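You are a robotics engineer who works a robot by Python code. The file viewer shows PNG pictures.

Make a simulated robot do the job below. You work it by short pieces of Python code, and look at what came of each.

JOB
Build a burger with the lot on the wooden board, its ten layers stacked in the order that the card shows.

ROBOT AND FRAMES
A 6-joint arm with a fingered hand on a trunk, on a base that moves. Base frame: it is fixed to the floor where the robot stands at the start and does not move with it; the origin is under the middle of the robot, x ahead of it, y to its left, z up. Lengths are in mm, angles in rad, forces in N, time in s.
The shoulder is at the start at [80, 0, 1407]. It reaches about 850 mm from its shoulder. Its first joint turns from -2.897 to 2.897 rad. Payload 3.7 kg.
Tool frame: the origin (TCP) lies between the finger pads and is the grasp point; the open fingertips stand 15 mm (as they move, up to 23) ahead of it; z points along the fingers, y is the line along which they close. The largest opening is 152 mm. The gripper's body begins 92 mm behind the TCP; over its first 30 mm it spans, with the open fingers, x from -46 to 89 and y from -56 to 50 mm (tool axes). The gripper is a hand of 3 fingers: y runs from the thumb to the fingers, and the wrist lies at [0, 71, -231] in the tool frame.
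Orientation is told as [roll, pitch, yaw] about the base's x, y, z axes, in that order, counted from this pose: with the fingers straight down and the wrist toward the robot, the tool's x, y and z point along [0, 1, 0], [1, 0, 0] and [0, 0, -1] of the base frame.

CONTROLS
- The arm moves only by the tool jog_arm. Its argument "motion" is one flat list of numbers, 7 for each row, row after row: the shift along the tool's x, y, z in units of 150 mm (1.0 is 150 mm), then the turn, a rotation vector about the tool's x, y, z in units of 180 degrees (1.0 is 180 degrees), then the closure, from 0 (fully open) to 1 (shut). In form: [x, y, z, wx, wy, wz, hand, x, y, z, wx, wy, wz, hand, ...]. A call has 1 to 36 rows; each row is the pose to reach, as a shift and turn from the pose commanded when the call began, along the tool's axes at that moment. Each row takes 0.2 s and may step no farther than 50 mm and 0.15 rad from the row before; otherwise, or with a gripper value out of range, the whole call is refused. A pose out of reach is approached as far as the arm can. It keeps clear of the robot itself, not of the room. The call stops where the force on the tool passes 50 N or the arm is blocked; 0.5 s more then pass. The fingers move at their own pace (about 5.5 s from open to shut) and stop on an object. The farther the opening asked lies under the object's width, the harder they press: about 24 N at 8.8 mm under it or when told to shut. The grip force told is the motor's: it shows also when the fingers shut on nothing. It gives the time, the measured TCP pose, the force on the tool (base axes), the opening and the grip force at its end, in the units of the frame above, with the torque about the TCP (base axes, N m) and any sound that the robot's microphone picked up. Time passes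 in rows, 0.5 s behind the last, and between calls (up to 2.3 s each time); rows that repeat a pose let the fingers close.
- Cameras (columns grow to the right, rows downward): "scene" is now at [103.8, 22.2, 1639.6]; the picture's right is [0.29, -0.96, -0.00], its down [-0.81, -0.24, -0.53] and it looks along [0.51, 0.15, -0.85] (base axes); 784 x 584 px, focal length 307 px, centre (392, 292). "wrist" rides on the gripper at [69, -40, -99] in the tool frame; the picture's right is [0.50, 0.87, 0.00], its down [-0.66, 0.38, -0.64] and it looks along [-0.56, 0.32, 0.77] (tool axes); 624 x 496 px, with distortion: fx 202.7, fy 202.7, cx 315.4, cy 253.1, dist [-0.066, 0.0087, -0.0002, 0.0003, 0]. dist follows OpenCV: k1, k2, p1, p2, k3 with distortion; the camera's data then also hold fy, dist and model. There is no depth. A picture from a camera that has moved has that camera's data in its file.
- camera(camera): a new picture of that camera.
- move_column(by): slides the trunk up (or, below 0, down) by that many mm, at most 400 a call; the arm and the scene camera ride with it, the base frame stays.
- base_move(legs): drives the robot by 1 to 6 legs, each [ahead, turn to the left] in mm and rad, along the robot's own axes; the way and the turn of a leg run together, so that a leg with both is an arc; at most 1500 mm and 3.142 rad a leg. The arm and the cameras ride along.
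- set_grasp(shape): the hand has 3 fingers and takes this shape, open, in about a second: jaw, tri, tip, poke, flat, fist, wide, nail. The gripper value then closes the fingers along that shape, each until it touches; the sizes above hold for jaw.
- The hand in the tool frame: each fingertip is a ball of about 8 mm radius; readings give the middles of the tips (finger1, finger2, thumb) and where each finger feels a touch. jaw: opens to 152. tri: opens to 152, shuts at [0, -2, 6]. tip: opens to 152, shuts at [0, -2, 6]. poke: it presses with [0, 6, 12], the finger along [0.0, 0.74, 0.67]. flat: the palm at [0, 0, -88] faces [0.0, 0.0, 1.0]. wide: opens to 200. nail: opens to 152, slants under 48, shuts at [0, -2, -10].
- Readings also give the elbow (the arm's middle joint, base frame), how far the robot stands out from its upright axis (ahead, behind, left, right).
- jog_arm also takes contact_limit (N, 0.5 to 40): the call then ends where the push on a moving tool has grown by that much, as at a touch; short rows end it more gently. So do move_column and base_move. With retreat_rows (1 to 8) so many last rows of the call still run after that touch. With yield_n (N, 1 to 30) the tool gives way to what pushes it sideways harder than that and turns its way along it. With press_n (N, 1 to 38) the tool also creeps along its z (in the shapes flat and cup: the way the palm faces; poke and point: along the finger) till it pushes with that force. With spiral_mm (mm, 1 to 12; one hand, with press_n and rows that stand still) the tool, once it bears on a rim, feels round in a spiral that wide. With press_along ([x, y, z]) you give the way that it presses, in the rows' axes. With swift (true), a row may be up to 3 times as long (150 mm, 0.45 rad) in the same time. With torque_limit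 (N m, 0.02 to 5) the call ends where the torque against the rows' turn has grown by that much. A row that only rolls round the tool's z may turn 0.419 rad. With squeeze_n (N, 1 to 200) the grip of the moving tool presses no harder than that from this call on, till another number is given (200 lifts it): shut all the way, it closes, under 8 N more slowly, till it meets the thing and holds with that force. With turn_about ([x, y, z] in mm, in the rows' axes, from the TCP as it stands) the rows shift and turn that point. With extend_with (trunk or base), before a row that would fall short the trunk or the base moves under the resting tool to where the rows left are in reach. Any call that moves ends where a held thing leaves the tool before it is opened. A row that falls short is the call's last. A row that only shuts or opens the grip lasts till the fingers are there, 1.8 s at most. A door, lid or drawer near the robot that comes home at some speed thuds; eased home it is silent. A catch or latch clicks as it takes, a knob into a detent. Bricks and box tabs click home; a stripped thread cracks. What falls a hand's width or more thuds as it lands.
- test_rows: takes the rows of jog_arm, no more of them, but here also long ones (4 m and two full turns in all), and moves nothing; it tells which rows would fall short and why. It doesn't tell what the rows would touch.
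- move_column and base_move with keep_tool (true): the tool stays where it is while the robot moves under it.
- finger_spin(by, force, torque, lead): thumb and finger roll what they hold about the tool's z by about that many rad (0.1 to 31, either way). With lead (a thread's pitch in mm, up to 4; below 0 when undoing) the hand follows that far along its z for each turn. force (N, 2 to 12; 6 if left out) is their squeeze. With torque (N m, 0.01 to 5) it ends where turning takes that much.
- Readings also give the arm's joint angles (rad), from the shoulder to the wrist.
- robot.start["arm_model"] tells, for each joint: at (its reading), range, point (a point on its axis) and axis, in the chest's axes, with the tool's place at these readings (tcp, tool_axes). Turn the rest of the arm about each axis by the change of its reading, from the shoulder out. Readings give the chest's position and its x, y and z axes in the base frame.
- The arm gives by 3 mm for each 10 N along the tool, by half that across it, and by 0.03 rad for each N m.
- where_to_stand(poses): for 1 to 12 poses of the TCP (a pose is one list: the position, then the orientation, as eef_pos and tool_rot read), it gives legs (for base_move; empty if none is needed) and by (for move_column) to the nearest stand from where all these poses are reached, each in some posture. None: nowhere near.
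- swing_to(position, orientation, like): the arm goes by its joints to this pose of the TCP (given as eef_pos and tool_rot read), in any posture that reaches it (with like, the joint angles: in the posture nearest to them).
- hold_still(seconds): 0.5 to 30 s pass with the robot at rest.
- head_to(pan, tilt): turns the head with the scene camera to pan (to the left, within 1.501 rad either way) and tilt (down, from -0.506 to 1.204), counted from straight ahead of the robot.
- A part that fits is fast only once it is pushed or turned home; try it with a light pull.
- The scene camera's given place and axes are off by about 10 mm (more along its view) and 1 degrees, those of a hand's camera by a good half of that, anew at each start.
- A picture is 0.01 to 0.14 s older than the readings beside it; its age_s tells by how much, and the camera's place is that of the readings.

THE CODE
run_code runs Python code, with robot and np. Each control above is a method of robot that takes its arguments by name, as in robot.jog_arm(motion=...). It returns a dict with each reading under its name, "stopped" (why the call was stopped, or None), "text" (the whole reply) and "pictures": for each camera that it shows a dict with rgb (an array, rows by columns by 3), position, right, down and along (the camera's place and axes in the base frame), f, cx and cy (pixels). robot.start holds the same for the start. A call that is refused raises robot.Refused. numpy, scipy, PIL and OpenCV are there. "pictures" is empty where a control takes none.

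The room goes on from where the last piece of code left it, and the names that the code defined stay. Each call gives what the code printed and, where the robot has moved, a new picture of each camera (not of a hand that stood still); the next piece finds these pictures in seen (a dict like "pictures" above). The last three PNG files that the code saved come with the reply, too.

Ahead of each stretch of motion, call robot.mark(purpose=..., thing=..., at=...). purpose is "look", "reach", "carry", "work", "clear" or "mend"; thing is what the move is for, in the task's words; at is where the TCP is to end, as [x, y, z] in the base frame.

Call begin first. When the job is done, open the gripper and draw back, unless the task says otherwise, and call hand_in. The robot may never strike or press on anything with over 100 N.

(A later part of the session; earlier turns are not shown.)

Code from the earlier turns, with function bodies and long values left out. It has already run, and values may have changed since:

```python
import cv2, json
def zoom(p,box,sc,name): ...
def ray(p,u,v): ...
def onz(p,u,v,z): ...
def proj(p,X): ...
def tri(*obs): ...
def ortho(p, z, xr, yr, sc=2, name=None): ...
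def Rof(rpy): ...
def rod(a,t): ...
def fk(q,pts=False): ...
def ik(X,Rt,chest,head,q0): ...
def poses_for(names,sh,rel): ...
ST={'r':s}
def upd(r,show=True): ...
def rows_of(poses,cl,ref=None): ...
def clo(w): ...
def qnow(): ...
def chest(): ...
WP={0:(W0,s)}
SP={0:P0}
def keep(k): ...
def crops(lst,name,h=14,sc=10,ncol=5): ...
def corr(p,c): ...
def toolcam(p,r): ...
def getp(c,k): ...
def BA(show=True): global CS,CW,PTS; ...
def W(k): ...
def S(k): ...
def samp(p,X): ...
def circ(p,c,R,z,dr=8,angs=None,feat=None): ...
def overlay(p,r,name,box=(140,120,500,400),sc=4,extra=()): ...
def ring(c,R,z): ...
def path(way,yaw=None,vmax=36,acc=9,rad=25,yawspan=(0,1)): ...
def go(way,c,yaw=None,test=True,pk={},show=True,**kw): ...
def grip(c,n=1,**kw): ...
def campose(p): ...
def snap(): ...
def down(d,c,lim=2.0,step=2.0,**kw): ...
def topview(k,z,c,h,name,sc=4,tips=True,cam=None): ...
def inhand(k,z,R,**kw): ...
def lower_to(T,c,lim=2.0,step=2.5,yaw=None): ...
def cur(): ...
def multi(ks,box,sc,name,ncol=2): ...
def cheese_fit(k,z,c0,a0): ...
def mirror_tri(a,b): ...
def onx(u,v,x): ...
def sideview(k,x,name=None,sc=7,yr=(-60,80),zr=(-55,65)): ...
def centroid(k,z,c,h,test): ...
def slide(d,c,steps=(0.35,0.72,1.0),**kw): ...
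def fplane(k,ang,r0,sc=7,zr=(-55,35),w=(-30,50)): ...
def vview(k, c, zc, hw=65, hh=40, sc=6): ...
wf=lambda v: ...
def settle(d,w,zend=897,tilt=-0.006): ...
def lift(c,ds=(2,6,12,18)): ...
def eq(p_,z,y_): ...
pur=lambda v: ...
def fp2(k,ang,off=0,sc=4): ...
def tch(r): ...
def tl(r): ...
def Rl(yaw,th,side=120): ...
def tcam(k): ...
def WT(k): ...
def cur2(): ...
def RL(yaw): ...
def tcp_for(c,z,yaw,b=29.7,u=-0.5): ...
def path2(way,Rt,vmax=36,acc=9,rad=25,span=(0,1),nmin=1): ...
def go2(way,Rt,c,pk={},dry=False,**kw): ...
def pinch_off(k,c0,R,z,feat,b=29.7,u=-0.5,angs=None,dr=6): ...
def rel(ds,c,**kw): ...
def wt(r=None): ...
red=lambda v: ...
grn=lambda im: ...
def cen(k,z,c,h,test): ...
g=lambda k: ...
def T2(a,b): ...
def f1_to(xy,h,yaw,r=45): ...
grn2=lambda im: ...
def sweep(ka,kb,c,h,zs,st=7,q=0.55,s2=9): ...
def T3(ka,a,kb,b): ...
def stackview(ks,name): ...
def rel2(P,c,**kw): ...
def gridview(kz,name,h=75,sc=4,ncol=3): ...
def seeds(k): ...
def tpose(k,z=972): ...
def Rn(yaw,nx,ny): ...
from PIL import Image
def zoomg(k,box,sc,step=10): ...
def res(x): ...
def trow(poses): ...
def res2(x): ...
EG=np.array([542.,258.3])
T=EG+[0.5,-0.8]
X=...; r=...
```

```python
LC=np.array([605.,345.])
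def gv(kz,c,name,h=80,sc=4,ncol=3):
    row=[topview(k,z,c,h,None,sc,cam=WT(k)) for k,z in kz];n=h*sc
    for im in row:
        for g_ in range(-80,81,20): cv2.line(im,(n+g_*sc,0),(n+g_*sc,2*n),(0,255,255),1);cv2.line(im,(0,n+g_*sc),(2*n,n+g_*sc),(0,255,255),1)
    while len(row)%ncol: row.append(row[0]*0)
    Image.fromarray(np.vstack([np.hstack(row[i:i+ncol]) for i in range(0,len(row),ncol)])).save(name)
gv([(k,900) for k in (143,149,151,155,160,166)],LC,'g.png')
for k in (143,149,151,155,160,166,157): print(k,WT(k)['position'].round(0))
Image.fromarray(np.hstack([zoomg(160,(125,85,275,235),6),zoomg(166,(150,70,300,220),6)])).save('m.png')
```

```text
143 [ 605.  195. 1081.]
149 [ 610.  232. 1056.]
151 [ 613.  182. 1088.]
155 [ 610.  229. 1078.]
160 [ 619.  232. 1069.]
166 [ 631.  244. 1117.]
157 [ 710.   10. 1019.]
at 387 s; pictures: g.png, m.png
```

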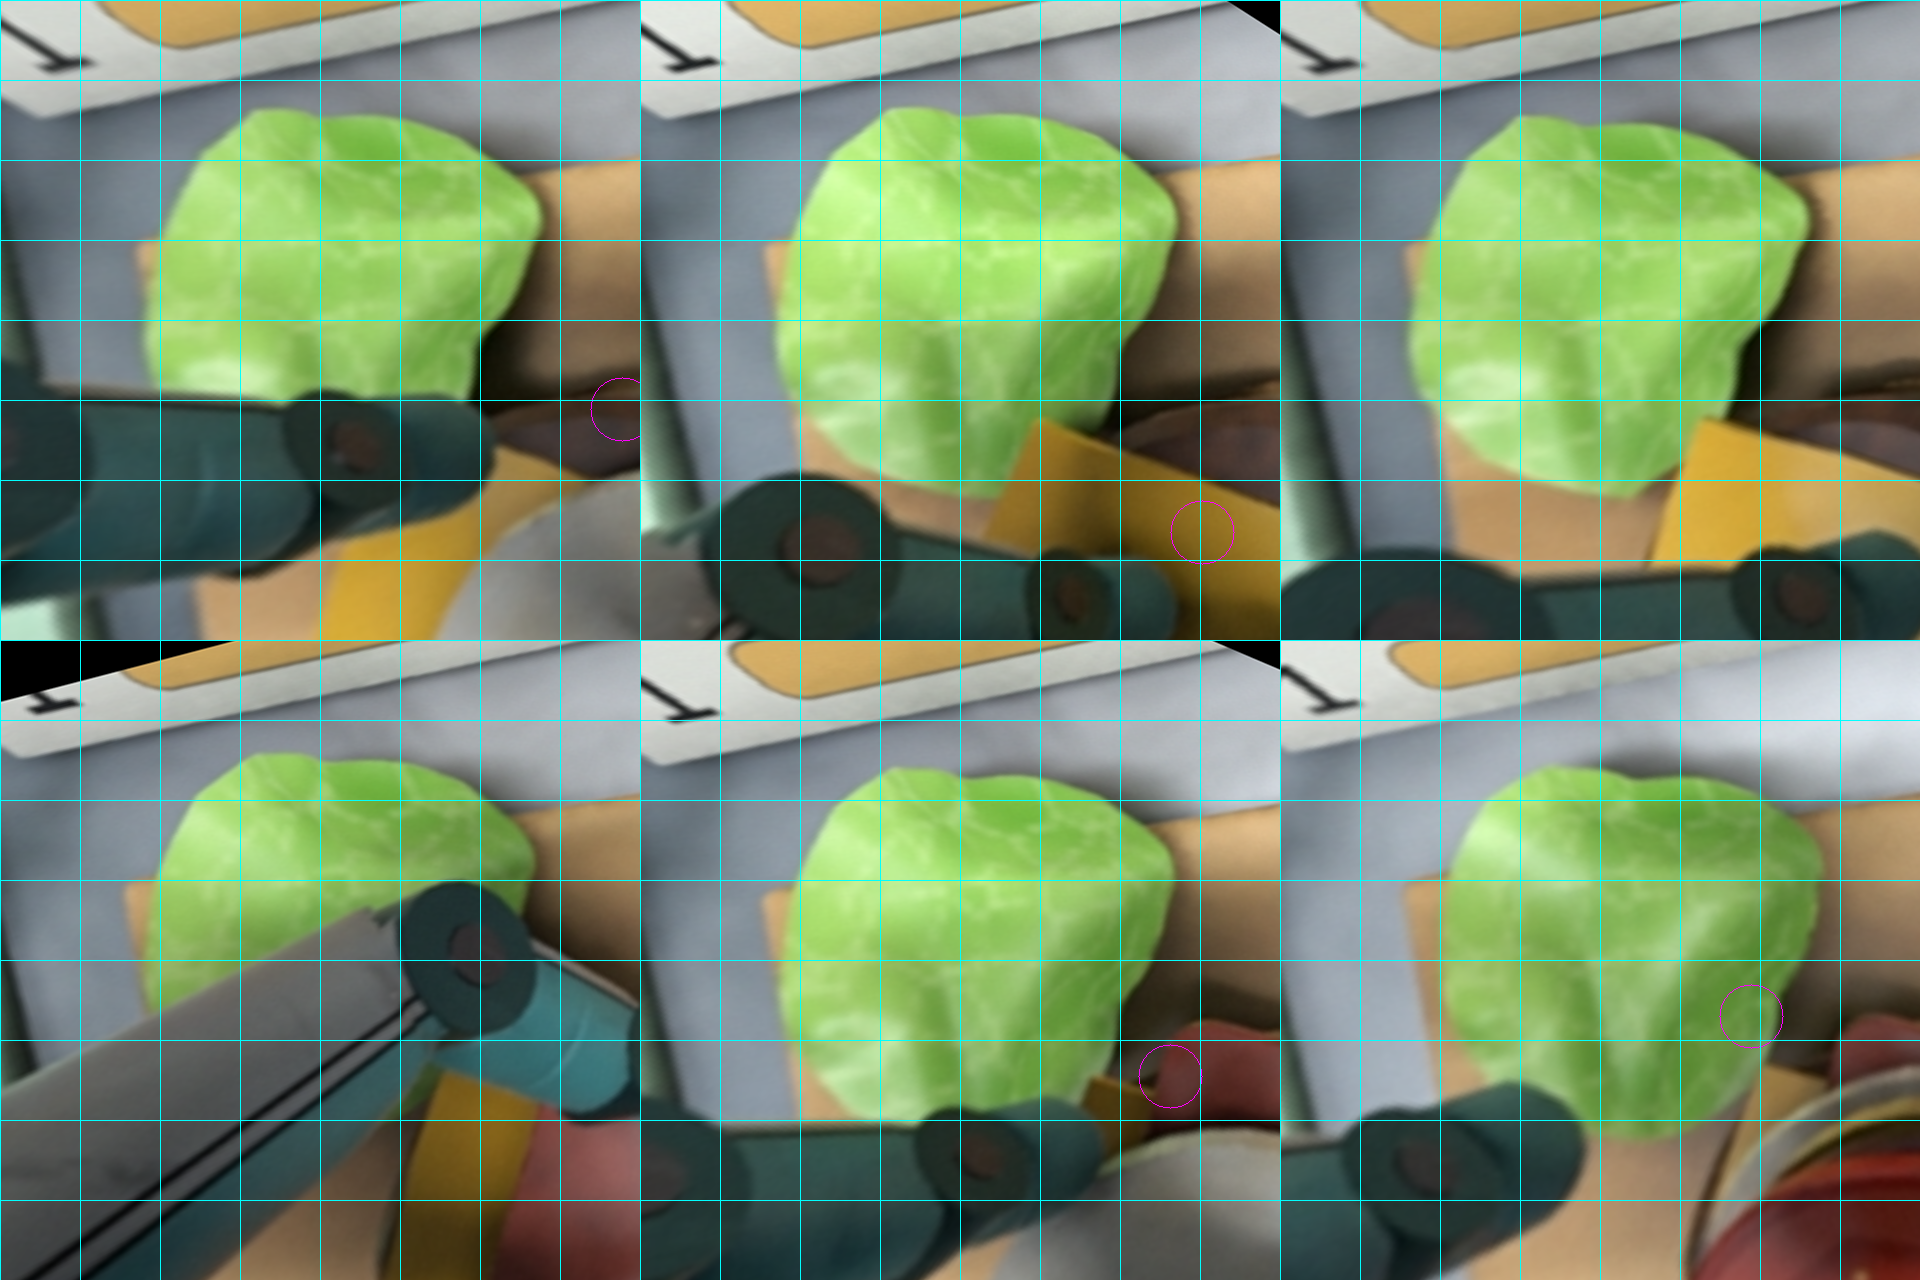

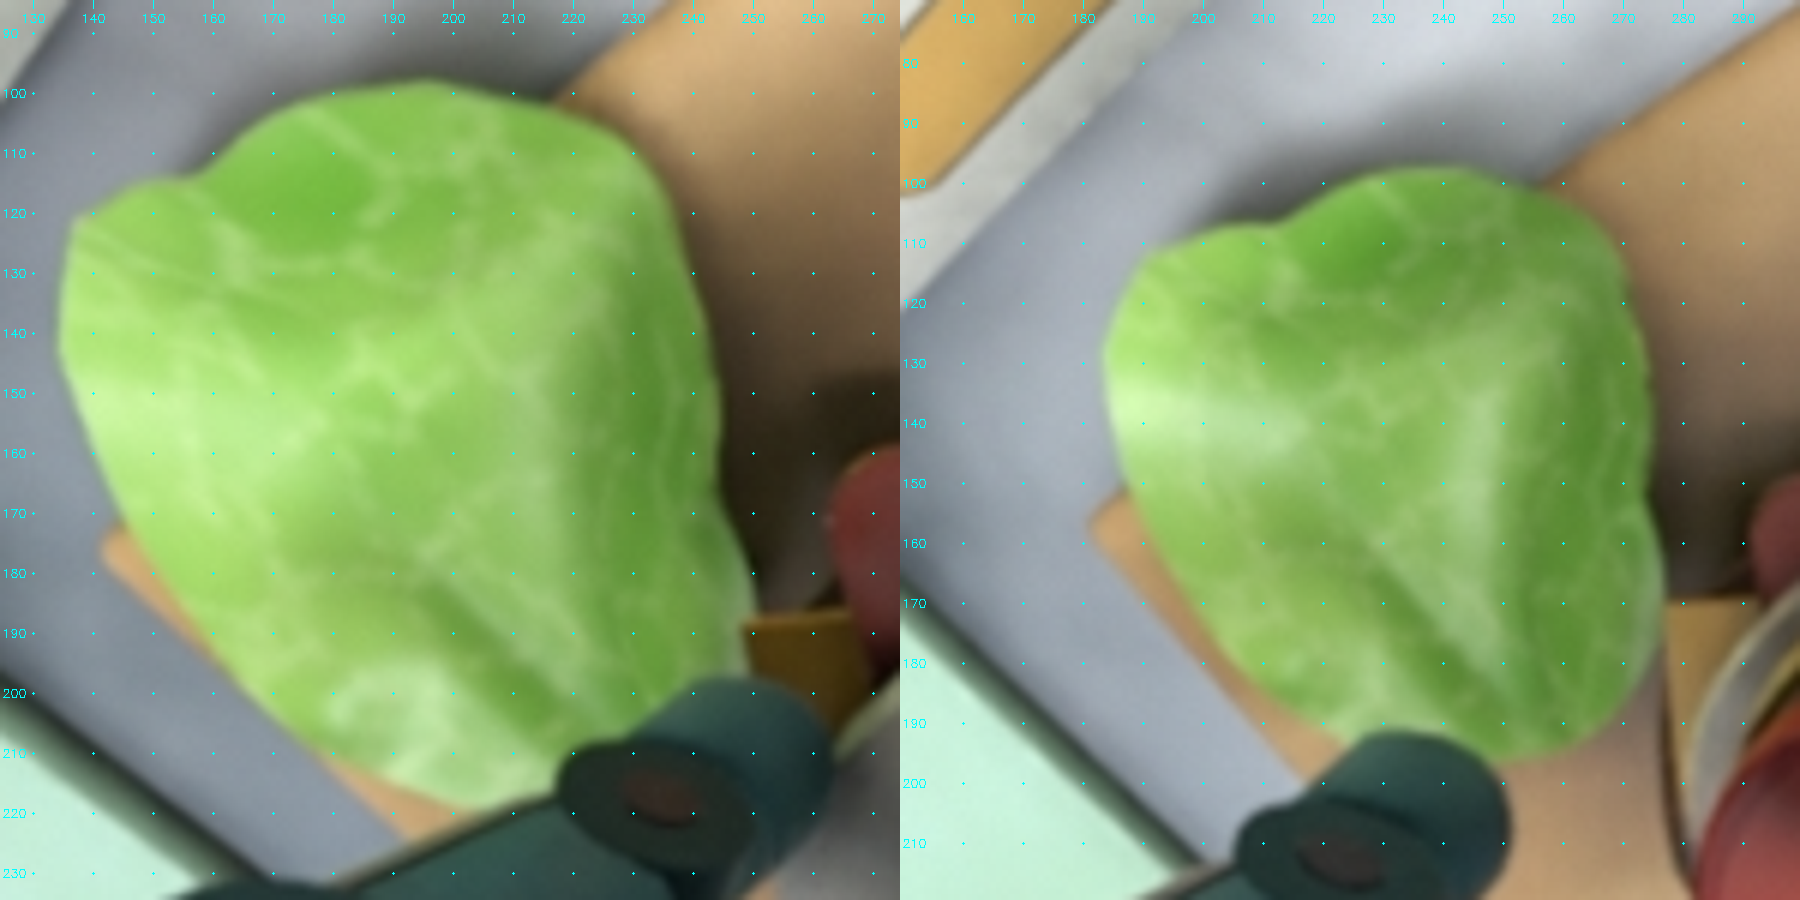

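```python
sweep(151,166,np.array([610,338]),58,np.arange(880,945,1.5))
print([(k,campose(WP[k][0])[0].round(0).tolist(),WP[k][1]['width']) for k in WP if 100<=k<=130])
Image.fromarray(np.hstack([zoomg(147,(100,325,170,385),12),zoomg(159,(100,325,170,385),12)])).save('m.png')
im=seen['scene']['rgb'];Image.fromarray(SP[151]['rgb']).crop((560,400,650,480)).resize((900,800),Image.BICUBIC).save('s.png')
```

```text
393  386  379  372  365  358  351  344  337  330  323  316  309  302  295  288
 665:    .    .    .    .    .    .    .    .    .    .    .    .    .    .    .    .
 658:    .    .    .    .    .    .    .    .    .    .    .    .    .    .    .    .
 651:    .    .    .    .    .    .    .    .    .    .  892    .    .    .    .    .
 644:    .    .    .    .  908  908  910    .    .    .    .  925  924  926    .    .
 637:    .    .    .    .  906  906  906  908  913  910  918  919  919  916    .    .
 630:    .    .    .  908  906  906  904  902  904  904  907  908  910  907    .  908
 623:    .    .    .  910  907  906  902  902  902  902  904  904  906  907    .    .
 616:    .    .    .  907  907  906  902  902  902  904  902  904  907    .    .  916
 609:    .    .    .  916  913  908  904  902  902  902  902    .    .    .  919    .
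 602:    .    .    .  918  914  914  906  906  902  902  906    .    .    .  922    .
 595:    .    .    .  916  913  914  907  906  902  904  906    .    .  924  924    .
 588:    .    .    .    .    .    .  906  907  901    .  908    .    .  922    .    .
 581:    .    .    .    .    .    .  902  906  907  902    .  920  922    .    .    .
 574:    .    .    .    .    .    .  906  906  907  908    .    .    .    .    .    .
 567:    .    .    .    .    .    .    .    .    .    .    .    .    .    .    .    .
 560:    .    .    .    .    .    .    .    .    .    .    .    .    .    .    .    .
[(100, [539.0, 253.0, 996.0], 112.3), (101, [539.0, 253.0, 996.0], 112.3), (102, [539.0, 253.0, 996.0], 112.3), (103, [539.0, 252.0, 996.0], 121.5), (104, [539.0, 232.0, 1026.0], 76.3), (105, [537.0, 289.0, 1013.0], 77.7), (106, [537.0, 289.0, 1013.0], 77.7), (107, [537.0, 289.0, 1013.0], 77.7), (108, [537.0, 277.0, 997.0], 29.0), (109, [540.0, 277.0, 989.0], 29.2), (110, [540.0, 282.0, 989.0], 0.0), (111, [539.0, 282.0, 989.0], 0.0), (112, [540.0, 282.0, 989.0], 0.0), (113, [540.0, 282.0, 1002.0], 0.0), (114, [540.0, 282.0, 1001.0], 0.0), (115, [540.0, 282.0, 1001.0], 0.0), (116, [534.0, 231.0, 998.0], 107.1), (117, [534.0, 231.0, 998.0], 107.1), (118, [534.0, 231.0, 998.0], 107.1), (119, [533.0, 225.0, 971.0], 82.8), (120, [533.0, 226.0, 971.0], 82.8), (121, [537.0, 236.0, 971.0], 81.3), (122, [534.0, 234.0, 950.0], 98.5), (123, [540.0, 258.0, 952.0], 100.0), (124, [540.0, 258.0, 952.0], 100.0), (125, [532.0, 251.0, 948.0], 81.0), (126, [532.0, 251.0, 948.0], 81.0), (127, [532.0, 251.0, 948.0], 81.0), (128, [532.0, 252.0, 955.0], 80.2), (129, [532.0, 252.0, 955.0], 80.2), (130, [533.0, 253.0, 965.0], 78.9)]
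at 387 s; pictures: m.png, s.png
```

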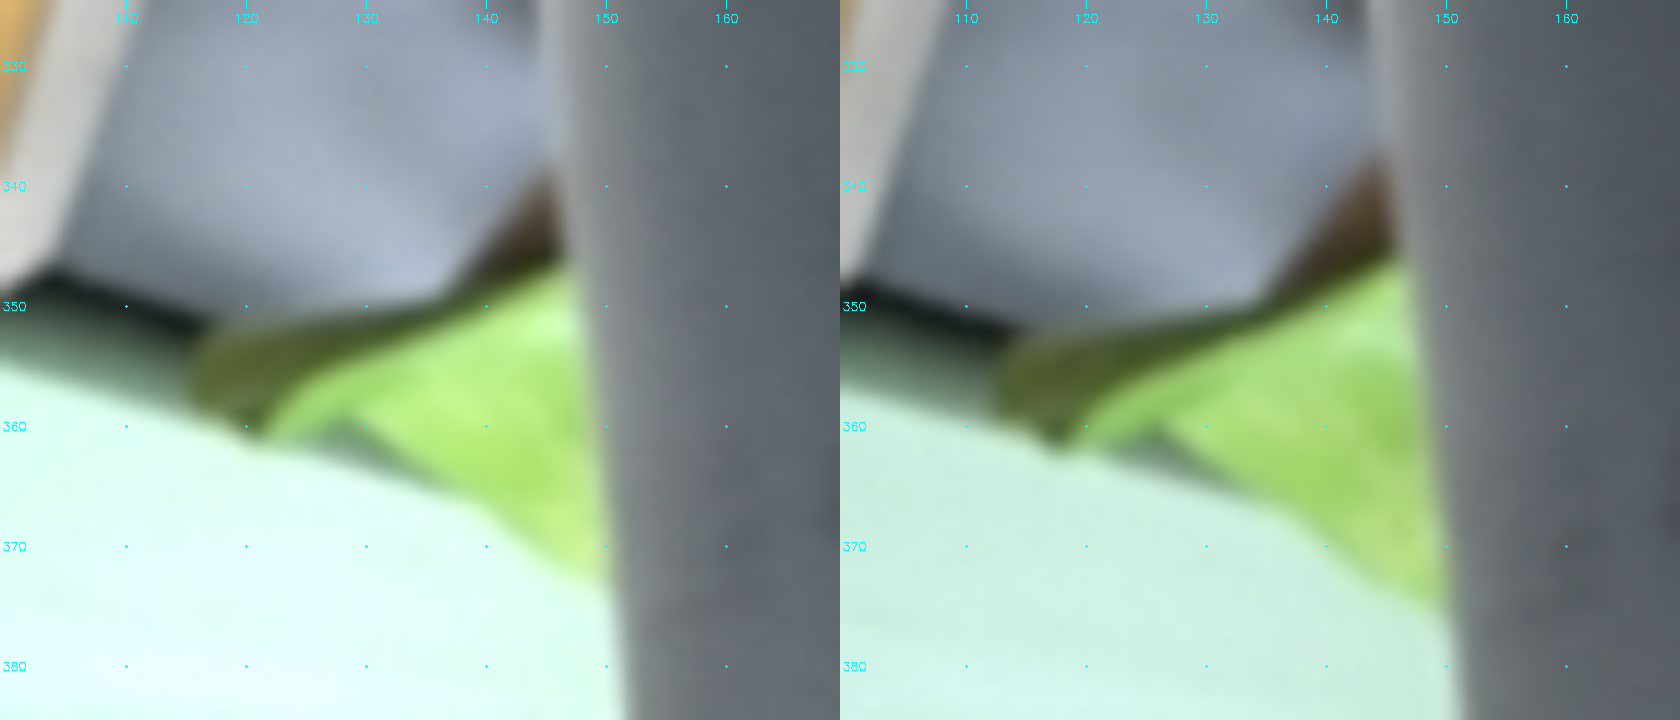

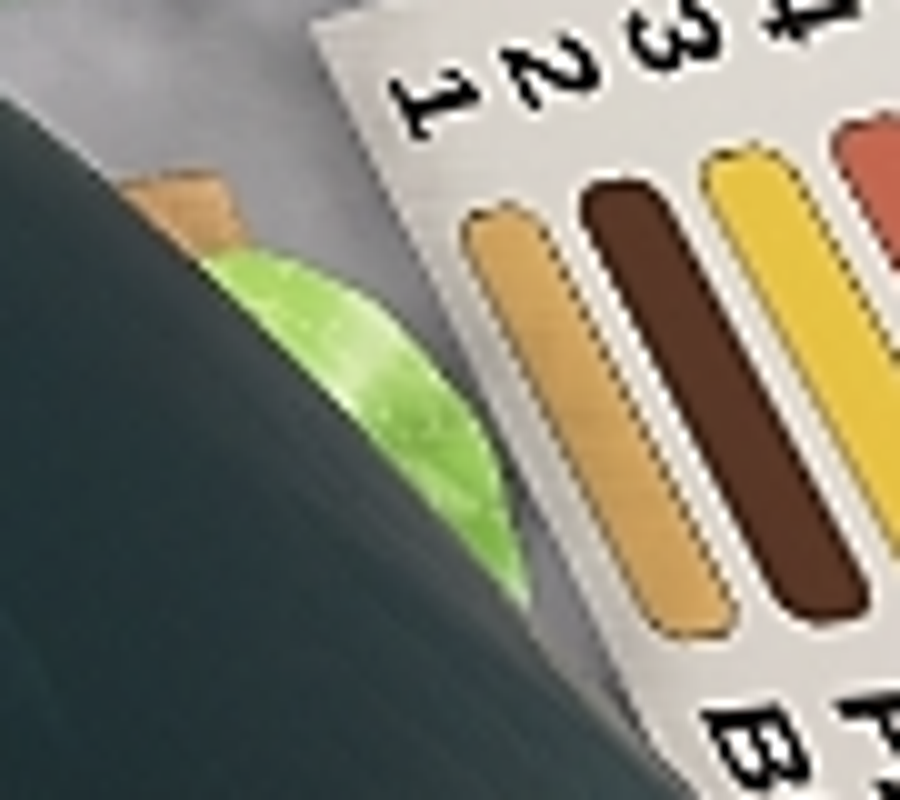

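```python
print([(k,campose(WP[k][0])[0].round(0).tolist(),WP[k][1]['width']) for k in WP if 84<=k<=100])
ks=[k for k in range(88,108) if k in WP]
multi(ks,(200,130,440,330),2,'m.png',4)
sweep(149,166,np.array([610,338]),58,np.arange(880,945,1.5))
sweep(151,160,np.array([610,338]),58,np.arange(880,945,1.5))
```

```text
[(84, [575.0, 645.0, 928.0], 72.3), (85, [544.0, 235.0, 1008.0], 72.0), (86, [542.0, 231.0, 986.0], 72.0), (87, [543.0, 230.0, 992.0], 88.8), (88, [682.0, 552.0, 924.0], 85.3), (89, [683.0, 553.0, 912.0], 86.5), (90, [683.0, 553.0, 913.0], 72.2), (91, [679.0, 550.0, 930.0], 71.5), (92, [543.0, 232.0, 1007.0], 71.5), (93, [542.0, 233.0, 1001.0], 90.1), (94, [543.0, 499.0, 911.0], 95.8), (95, [542.0, 500.0, 901.0], 62.1), (96, [542.0, 501.0, 898.0], 20.1), (97, [541.0, 497.0, 939.0], 17.6), (98, [536.0, 254.0, 1003.0], 14.8), (99, [539.0, 252.0, 988.0], 14.7), (100, [539.0, 253.0, 996.0], 112.3)]
       393  386  379  372  365  358  351  344  337  330  323  316  309  302  295  288
 665:    .    .    .    .    .    .    .    .    .    .    .    .    .    .    .    .
 658:    .    .    .    .    .    .    .    .    .    .    .    .    .    .    .    .
 651:    .    .    .    .    .    .    .    .    .    .    .    .    .    .    .    .
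 644:    .    .    .    .  910  908  910  914    .    .    .  928  922  920    .    .
 637:    .    .    .  896  904  907  906  908  913  918  918  919  919  918    .    .
 630:    .    .    .  908  906  906  902  902  904  906  907  908  910  907  910  910
 623:    .    .    .  910  907  906  902  902  902  904  904  904  906  906  912  912
 616:    .    .    .  907  907  906  902  902  902  904  902  904  906  908  914  916
 609:    .    .    .  912  913  910  904  904  902  902  904  907  910  914  918    .
 602:    .    .    .  918  914  914  906  906  902  902  906  908  913  919  922    .
 595:    .    .    .  916  913  913  907  906  902  904  907    .  919  922  924    .
 588:    .    .    .  912  916  919  907  906  902  904  908    .    .  920    .    .
 581:    .    .    .    .    .    .  901  904  906  907    .    .    .    .    .    .
 574:    .    .    .    .    .    .    .  904  906  908    .    .    .    .    .    .
 567:    .    .    .    .    .    .    .    .  906    .    .    .    .    .    .    .
 560:    .    .    .    .    .    .    .    .    .    .    .    .    .    .    .    .
       393  386  379  372  365  358  351  344  337  330  323  316  309  302  295  288
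 665:    .    .    .    .    .    .    .    .    .    .    .    .    .    .    .    .
 658:    .    .    .    .    .    .    .    .    .    .    .    .    .    .    .    .
 651:    .    .    .    .    .    .    .    .    .  880  884    .    .    .    .    .
 644:    .    .    .    .    .    .  922  925    .    .  888  894  895    .    .    .
 637:    .    .    .    .  913  918    .    .    .    .    .    .  892  896    .    .
 630:    .    .    .  912  913    .    .    .    .    .    .    .    .    .  901    .
 623:    .    .    .    .    .    .    .    .    .  932    .    .    .    .    .  912
 616:    .    .    .    .    .    .    .    .    .    .    .    .    .    .  916  916
 609:    .    .    .    .    .    .    .    .    .    .  925    .    .    .  925  922
 602:    .    .  912  918    .    .    .    .    .    .    .    .    .    .  925    .
 595:    .    .  910  916    .    .  900  932    .    .    .    .    .  920  922    .
 588:    .    .    .    .    .    .    .    .  898    .    .    .    .  922  924    .
 581:    .    .    .    .    .    .  900    .    .  938    .    .    .    .    .    .
 574:    .    .    .    .    .    .    .    .    .    .    .    .    .    .    .    .
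 567:    .    .    .    .    .  901    .    .    .    .    .    .    .    .    .    .
 560:    .    .    .    .    .    .    .    .    .    .    .    .    .    .    .    .
at 387 s; pictures: m.png
```

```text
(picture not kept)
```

```python
LC=np.array([612.,334.]);ua=np.radians(115);U=np.array([np.cos(ua),np.sin(ua),0]);V=np.array([-U[1],U[0],0])
YL=ua+np.radians(120)-2*np.pi;print(YL)
def pm(w): return np.array([-0.433*(8+w/2),-0.25*(8+w/2),6.])
def lp(c,s,z,th,w,yaw=None):
    yaw=YL if yaw is None else yaw
    a=yaw-np.radians(120);Rr=Rl(yaw,th,-120);return (np.r_[c,z]+s*np.array([np.cos(a),np.sin(a),0])-Rr@pm(w),Rr)
TC=np.array([540.,260.5])
seq=[lp(LC,52,1000,0.4,20),lp(LC,52,935,0.52,20),lp(LC,52,908,0.52,20),lp(LC,30,908,0.52,4),lp(LC,30,1040,0.7,4),lp(TC,30,1040,0.7,4),lp(TC,30,987,0.52,4)]
for i in range(len(seq)): print(seq[i][0].round(0),(seq[i][0]+seq[i][1]@[69,-40,-105]).round(0),trow(seq[:i+1]))
```

```text
-2.181661564992912
[ 593.  376. 1009.] [ 653.  409. 1121.] every row is in reach
fingertips at the last pose, as now bent (base frame): [[617.0, 325.0, 1025.0], [538.0, 376.0, 991.0], [629.0, 419.0, 991.0]]
[592. 377. 945.] [ 647.  422. 1056.] every row is in reach
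fingertips at the last pose, as now bent (base frame): [[616.0, 328.0, 967.0], [538.0, 375.0, 924.0], [629.0, 418.0, 924.0]]
[592. 377. 918.] [ 647.  422. 1029.] every row is in reach
fingertips at the last pose, as now bent (base frame): [[616.0, 328.0, 940.0], [538.0, 375.0, 897.0], [629.0, 418.0, 897.0]]
[600. 360. 916.] [ 655.  405. 1027.] every row is in reach
fingertips at the last pose, as now bent (base frame): [[624.0, 312.0, 938.0], [546.0, 358.0, 895.0], [637.0, 401.0, 895.0]]
[ 599.  361. 1048.] [ 646.  424. 1154.] every row is in reach
fingertips at the last pose, as now bent (base frame): [[621.0, 318.0, 1080.0], [547.0, 356.0, 1024.0], [638.0, 399.0, 1024.0]]
[ 527.  288. 1048.] [ 574.  351. 1154.] every row is in reach
fingertips at the last pose, as now bent (base frame): [[549.0, 244.0, 1080.0], [476.0, 283.0, 1024.0], [566.0, 325.0, 1024.0]]
[528. 286. 995.] [ 583.  332. 1106.] every row is in reach
fingertips at the last pose, as now bent (base frame): [[552.0, 238.0, 1018.0], [475.0, 285.0, 975.0], [565.0, 328.0, 974.0]]
at 387 s; pictures: scene, wrist
```

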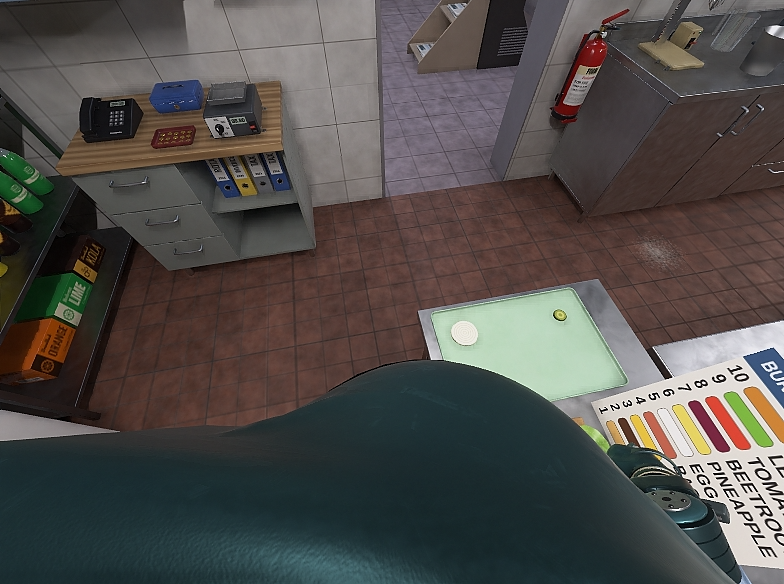

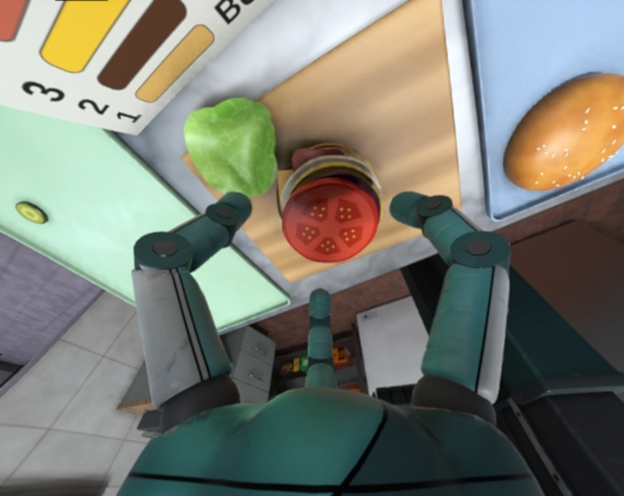

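```python
Xh,Rh=lp(LC,52,938,0.52,22)
robot.mark(purpose='reach',thing='lettuce',at=lp(LC,30,908,0.52,4)[0].tolist())
P=path2([[585,358,1012],Xh+[0,0,30],Xh],Rh,vmax=17,acc=5,span=(0.05,0.85));print(len(P))
r=rel2(P,clo(22),squeeze_n=200);wt()
WP[167]=(snap(),ST['r'])
sweep(166,167,np.array([610,338]),58,np.arange(880,945,1.5))
Image.fromarray(zoomg(167,(240,110,460,300),8)).save('m.png')
gv([(166,910),(167,910)],LC,'g.png',h=80,sc=5,ncol=2)
```

```text
12
{'t': 389.8, 'stopped': None, 'eef_pos': [593.5, 376.6, 947.9], 'tool_rot': [0.464, -0.254, -2.238], 'ft_force': [-0.9, 0.1, -0.8], 'torque': [-0.01, 0.0, -0.01], 'width': 22.1, 'grip_force': 0.0, 'fingertips': [[17.4, 10.0, 5.7], [-17.3, 9.9, 5.4], [0.5, -18.4, 6.6]], 'joint angles': [0.723, 0.168, 0.0, 1.88, -0.194, -1.475, 2.58], 'chest position': [202.2, 156.4, 1407.6]}
   ["joints allow a turn about the tool's z of: [0.349, -1.047]"]
  at [592.9 375.3 948.4]
   389.8 jaw w22 g0.0 z947.9 F-0.8 | r20.1 z5.7 | r19.9 z5.4 | r18.4 z6.6
   mid [601.6 357.  953.5] touch None
   mid [574.8 373.4 938.7] touch None
   mid [605.7 386.1 938.3] touch None
       393  386  379  372  365  358  351  344  337  330  323  316  309  302  295  288
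 665:    .    .    .    .    .    .    .    .    .    .    .    .    .    .    .    .
 658:    .    .    .    .    .    .    .    .    .    .    .    .    .    .    .    .
 651:    .    .    .    .    .    .    .  912  906    .    .    .    .    .    .    .
 644:    .    .    .    .    .    .    .    .    .    .    .  938    .    .    .    .
 637:    .    .    .    .    .  902    .  906  916    .  913  916    .    .    .    .
 630:    .    .    .  907    .    .  901  901  914  914    .    .    .    .    .    .
 623:    .    .    .    .  904    .  900    .    .  913  901    .    .    .    .    .
 616:    .    .    .    .    .  904    .    .  900    .    .  906  904    .    .    .
 609:    .    .    .    .  907  901    .    .  901  892  906  904  906  913    .    .
 602:    .    .    .    .    .    .  902  902  884  889  904  906    .    .  908    .
 595:    .    .    .    .    .    .  902  902    .  904    .    .    .    .  922    .
 588:    .    .    .    .    .    .    .  883    .    .    .    .    .    .    .    .
 581:    .    .    .    .    .    .    .  884    .    .    .    .    .    .    .    .
 574:    .    .    .    .    .    .    .    .    .    .    .    .    .    .    .    .
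 567:    .    .    .    .    .    .    .    .    .    .    .    .    .    .    .    .
 560:    .    .    .    .    .    .    .    .    .    .    .    .    .    .    .    .
at 390 s; pictures: scene, wrist, m.png, g.png
```

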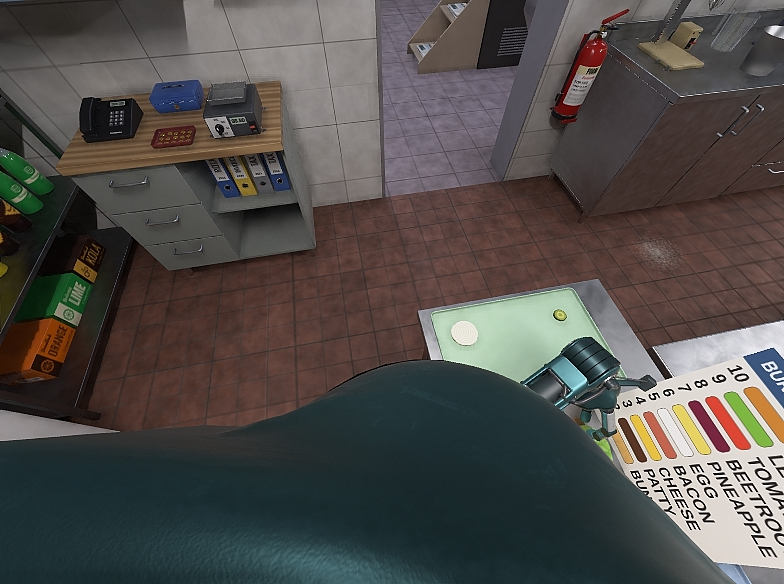

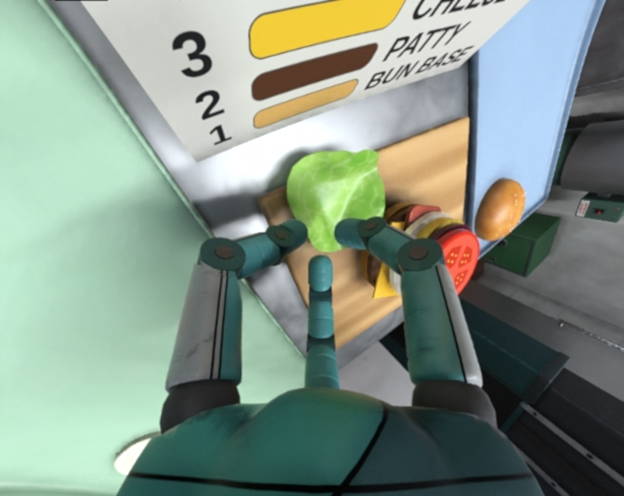

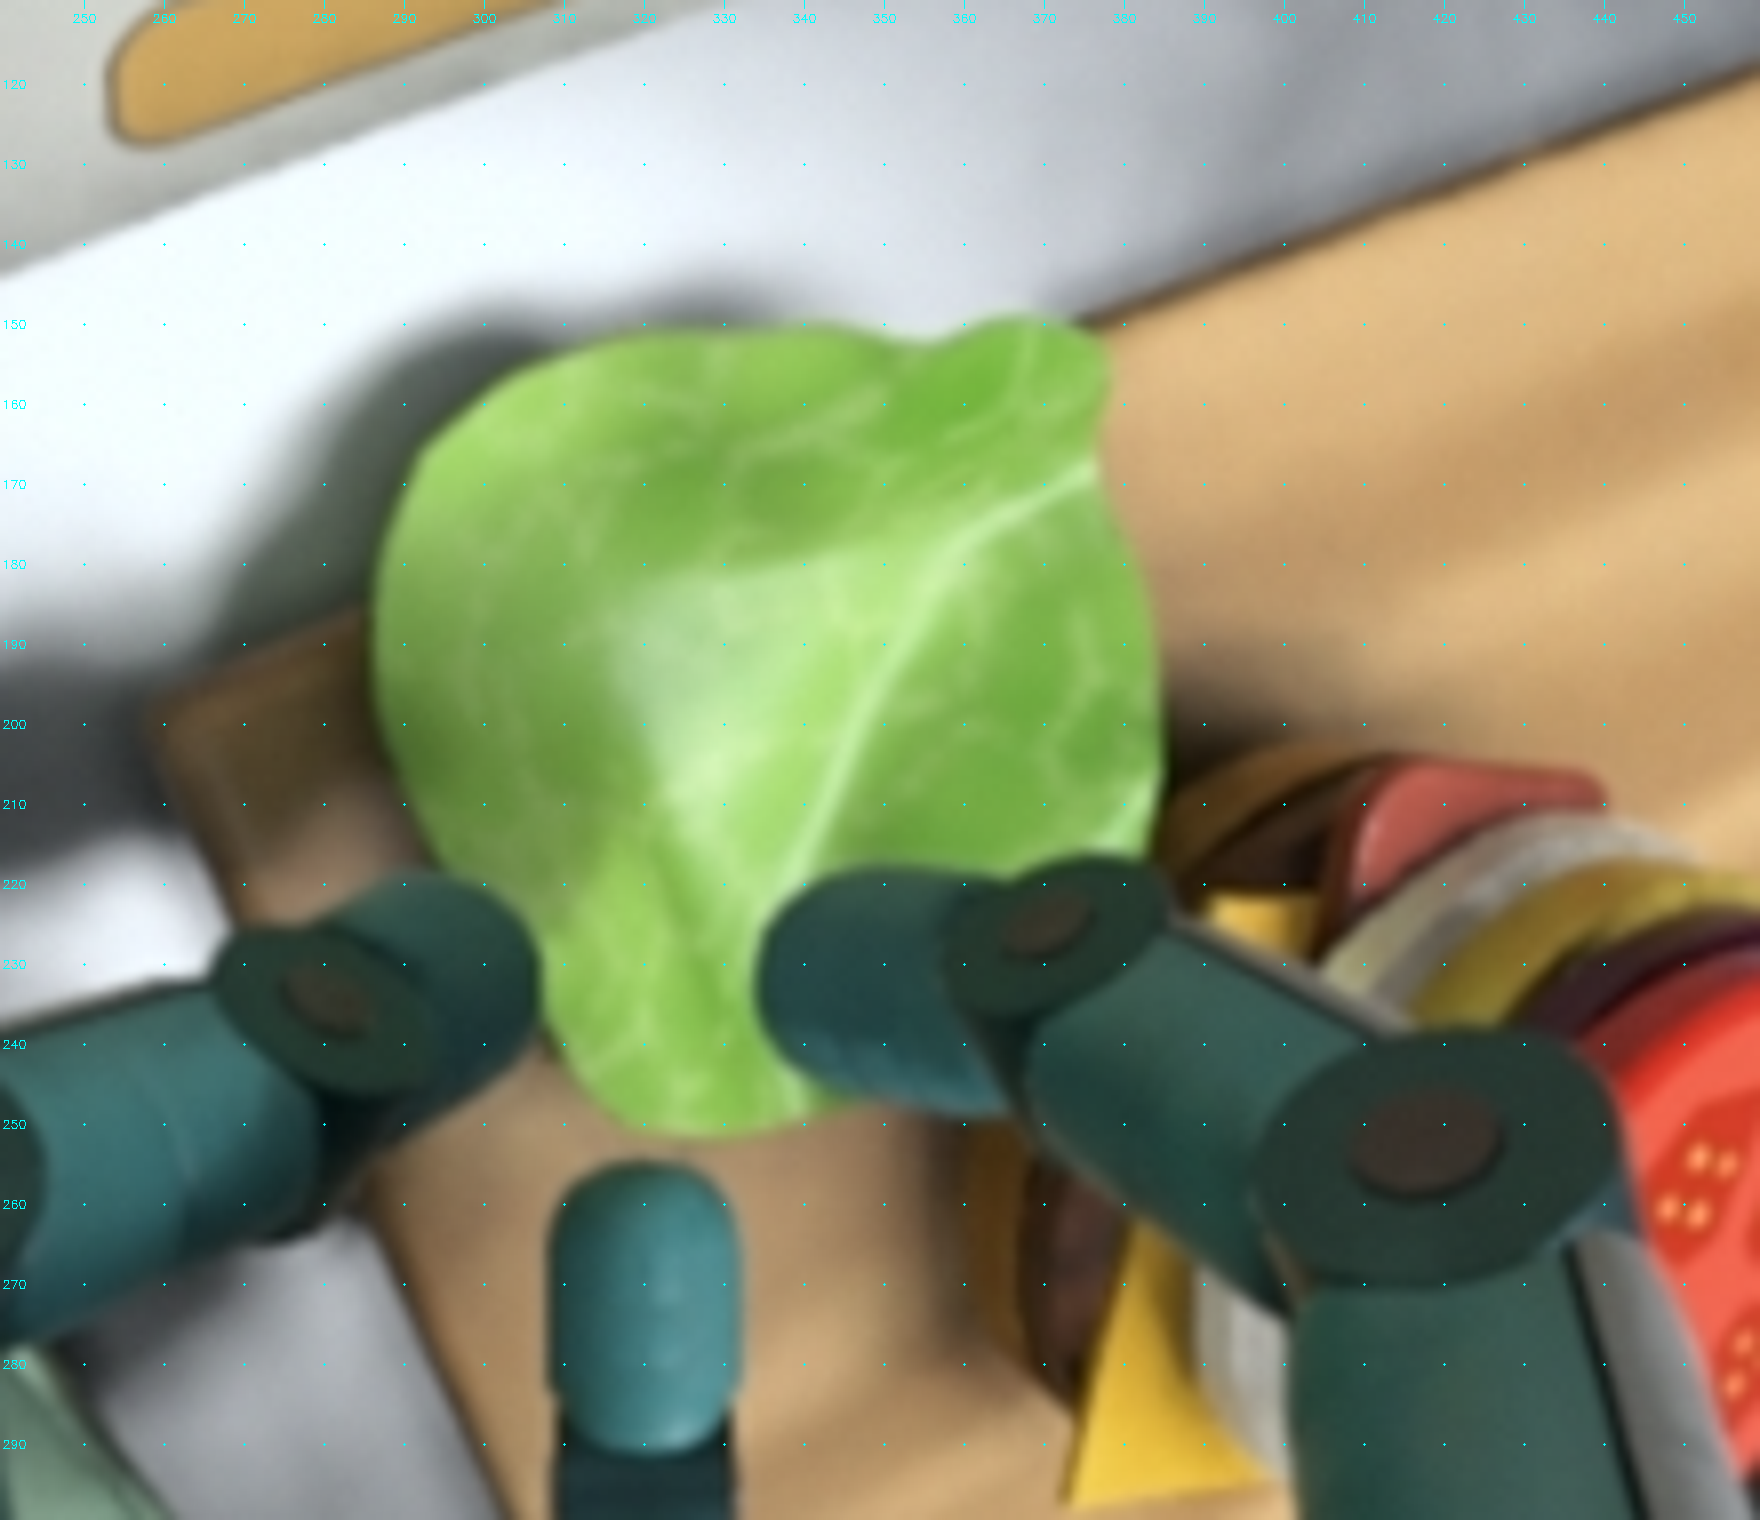

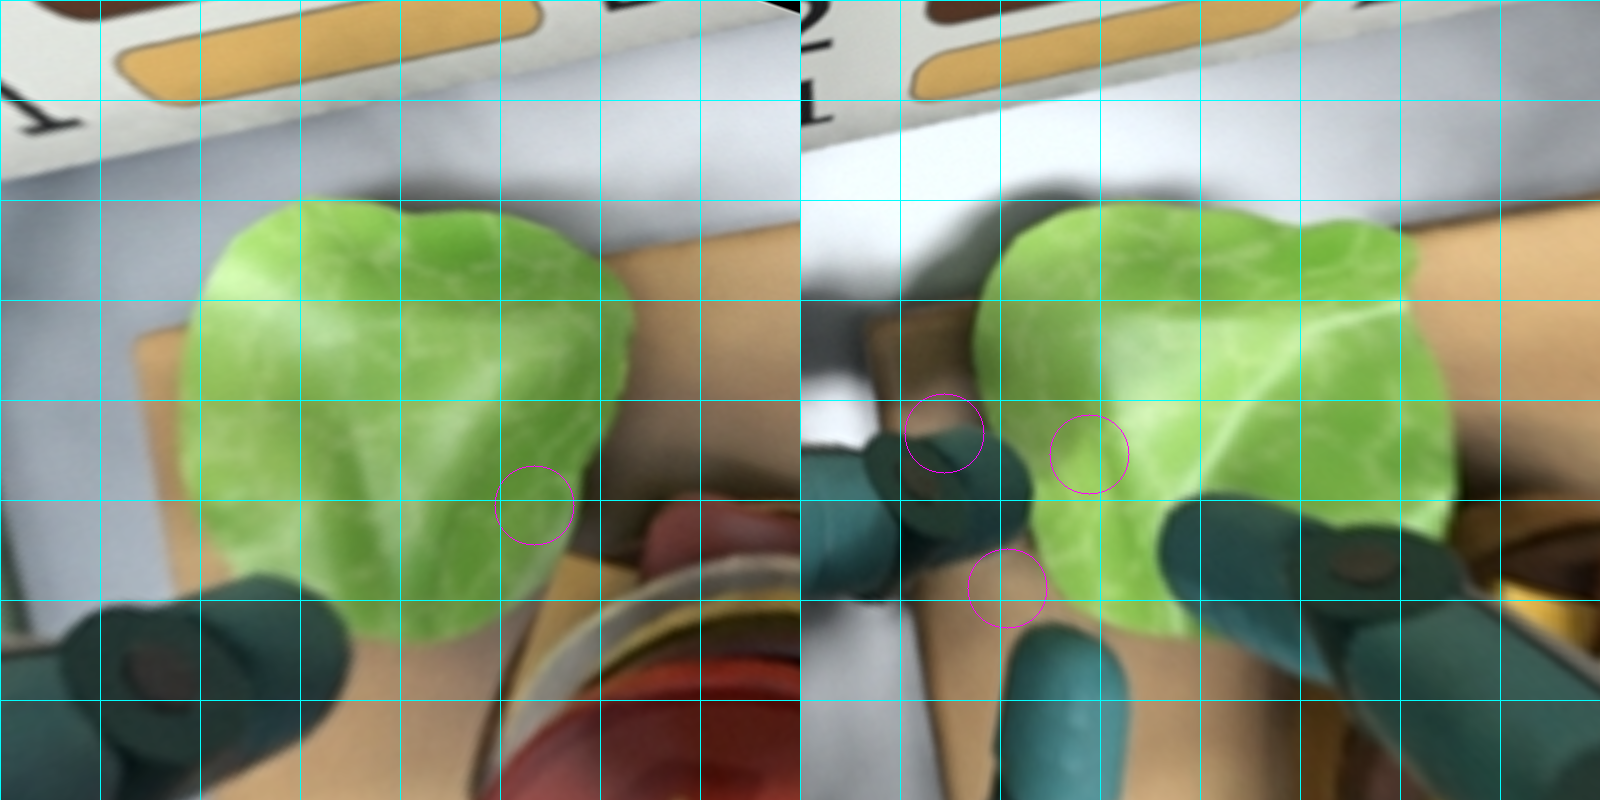

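```python
RLv=Rl(YL,0.0,-120);Xt=np.r_[LC,922]+39*U
robot.mark(purpose='reach',thing='lettuce',at=(Xt+[0,0,-9]).tolist())
r=go2([Xt+[0,0,20],Xt],RLv,clo(32),pk=dict(vmax=5,acc=2,rad=6,span=(0,0.6)))
X,R=cur2();d=Xt-X
r=rel([(d[0]/2,d[1]/2,-2.5),(d[0],d[1],917.5-X[2])]+[(d[0],d[1],z-X[2]) for z in (916,915,914,913,912,911)],clo(32),contact_limit=1.6);wt()
WP[168]=(snap(),ST['r'])
Image.fromarray(zoomg(168,(240,110,460,300),6)).save('m.png')
gv([(167,905),(168,905)],LC,'g.png',h=80,sc=5,ncol=2)
```

```text
{'t': 391.7, 'stopped': None, 'eef_pos': [595.9, 369.0, 920.2], 'tool_rot': [-0.002, 0.0, -2.178], 'ft_force': [1.1, 0.0, -0.1], 'torque': [0.02, 0.03, 0.02], 'width': 31.7, 'grip_force': 0.1, 'fingertips': [[21.3, 12.9, 6.5], [-21.9, 11.7, 5.8], [-0.3, -23.4, 6.3]], 'joint angles': [1.093, 0.164, 0.0, 1.831, 0.445, -1.452, 2.482], 'chest position': [202.4, 156.2, 1407.6]}
   ["joints allow a turn about the tool's z of: [0.349, -1.047]"]
  at [595.8 369.6 921. ]
{'t': 393.8, 'stopped': "stopped in row 8: the force on the tool changed by as much as was asked; the commanded pose now lies on the row's line, as far along as the tool got", 'eef_pos': [596.9, 369.7, 912.2], 'tool_rot': [0.0, 0.0, -2.178], 'ft_force': [-0.6, 0.5, -0.2], 'torque': [-0.04, 0.04, -0.01], 'width': 32.4, 'grip_force': 0.1, 'fingertips': [[21.3, 12.9, 6.5], [-21.9, 11.7, 5.8], [-0.3, -23.4, 6.3]], 'joint angles': [1.093, 0.159, 0.0, 1.806, 0.447, -1.424, 2.468], 'chest position': [202.3, 156.3, 1407.6]}
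   ["joints allow a turn about the tool's z of: [0.349, -1.047]", "stopped in row 8: the force on the tool changed by as much as was asked; the commanded pose now lies on the row's line, as far along as the tool got"]
  at [596.4 368.7 912.9]
   393.8 jaw w32 g0.1 z912.2 F-0.2 | r24.9 z6.5 | r24.8 z5.8 | r23.4 z6.3
   mid [606.6 346.  906.4] touch None
   mid [571.8 371.6 907.1] touch None
   mid [609.5 388.1 906.6] touch None
at 394 s; pictures: scene, wrist, m.png, g.png
```

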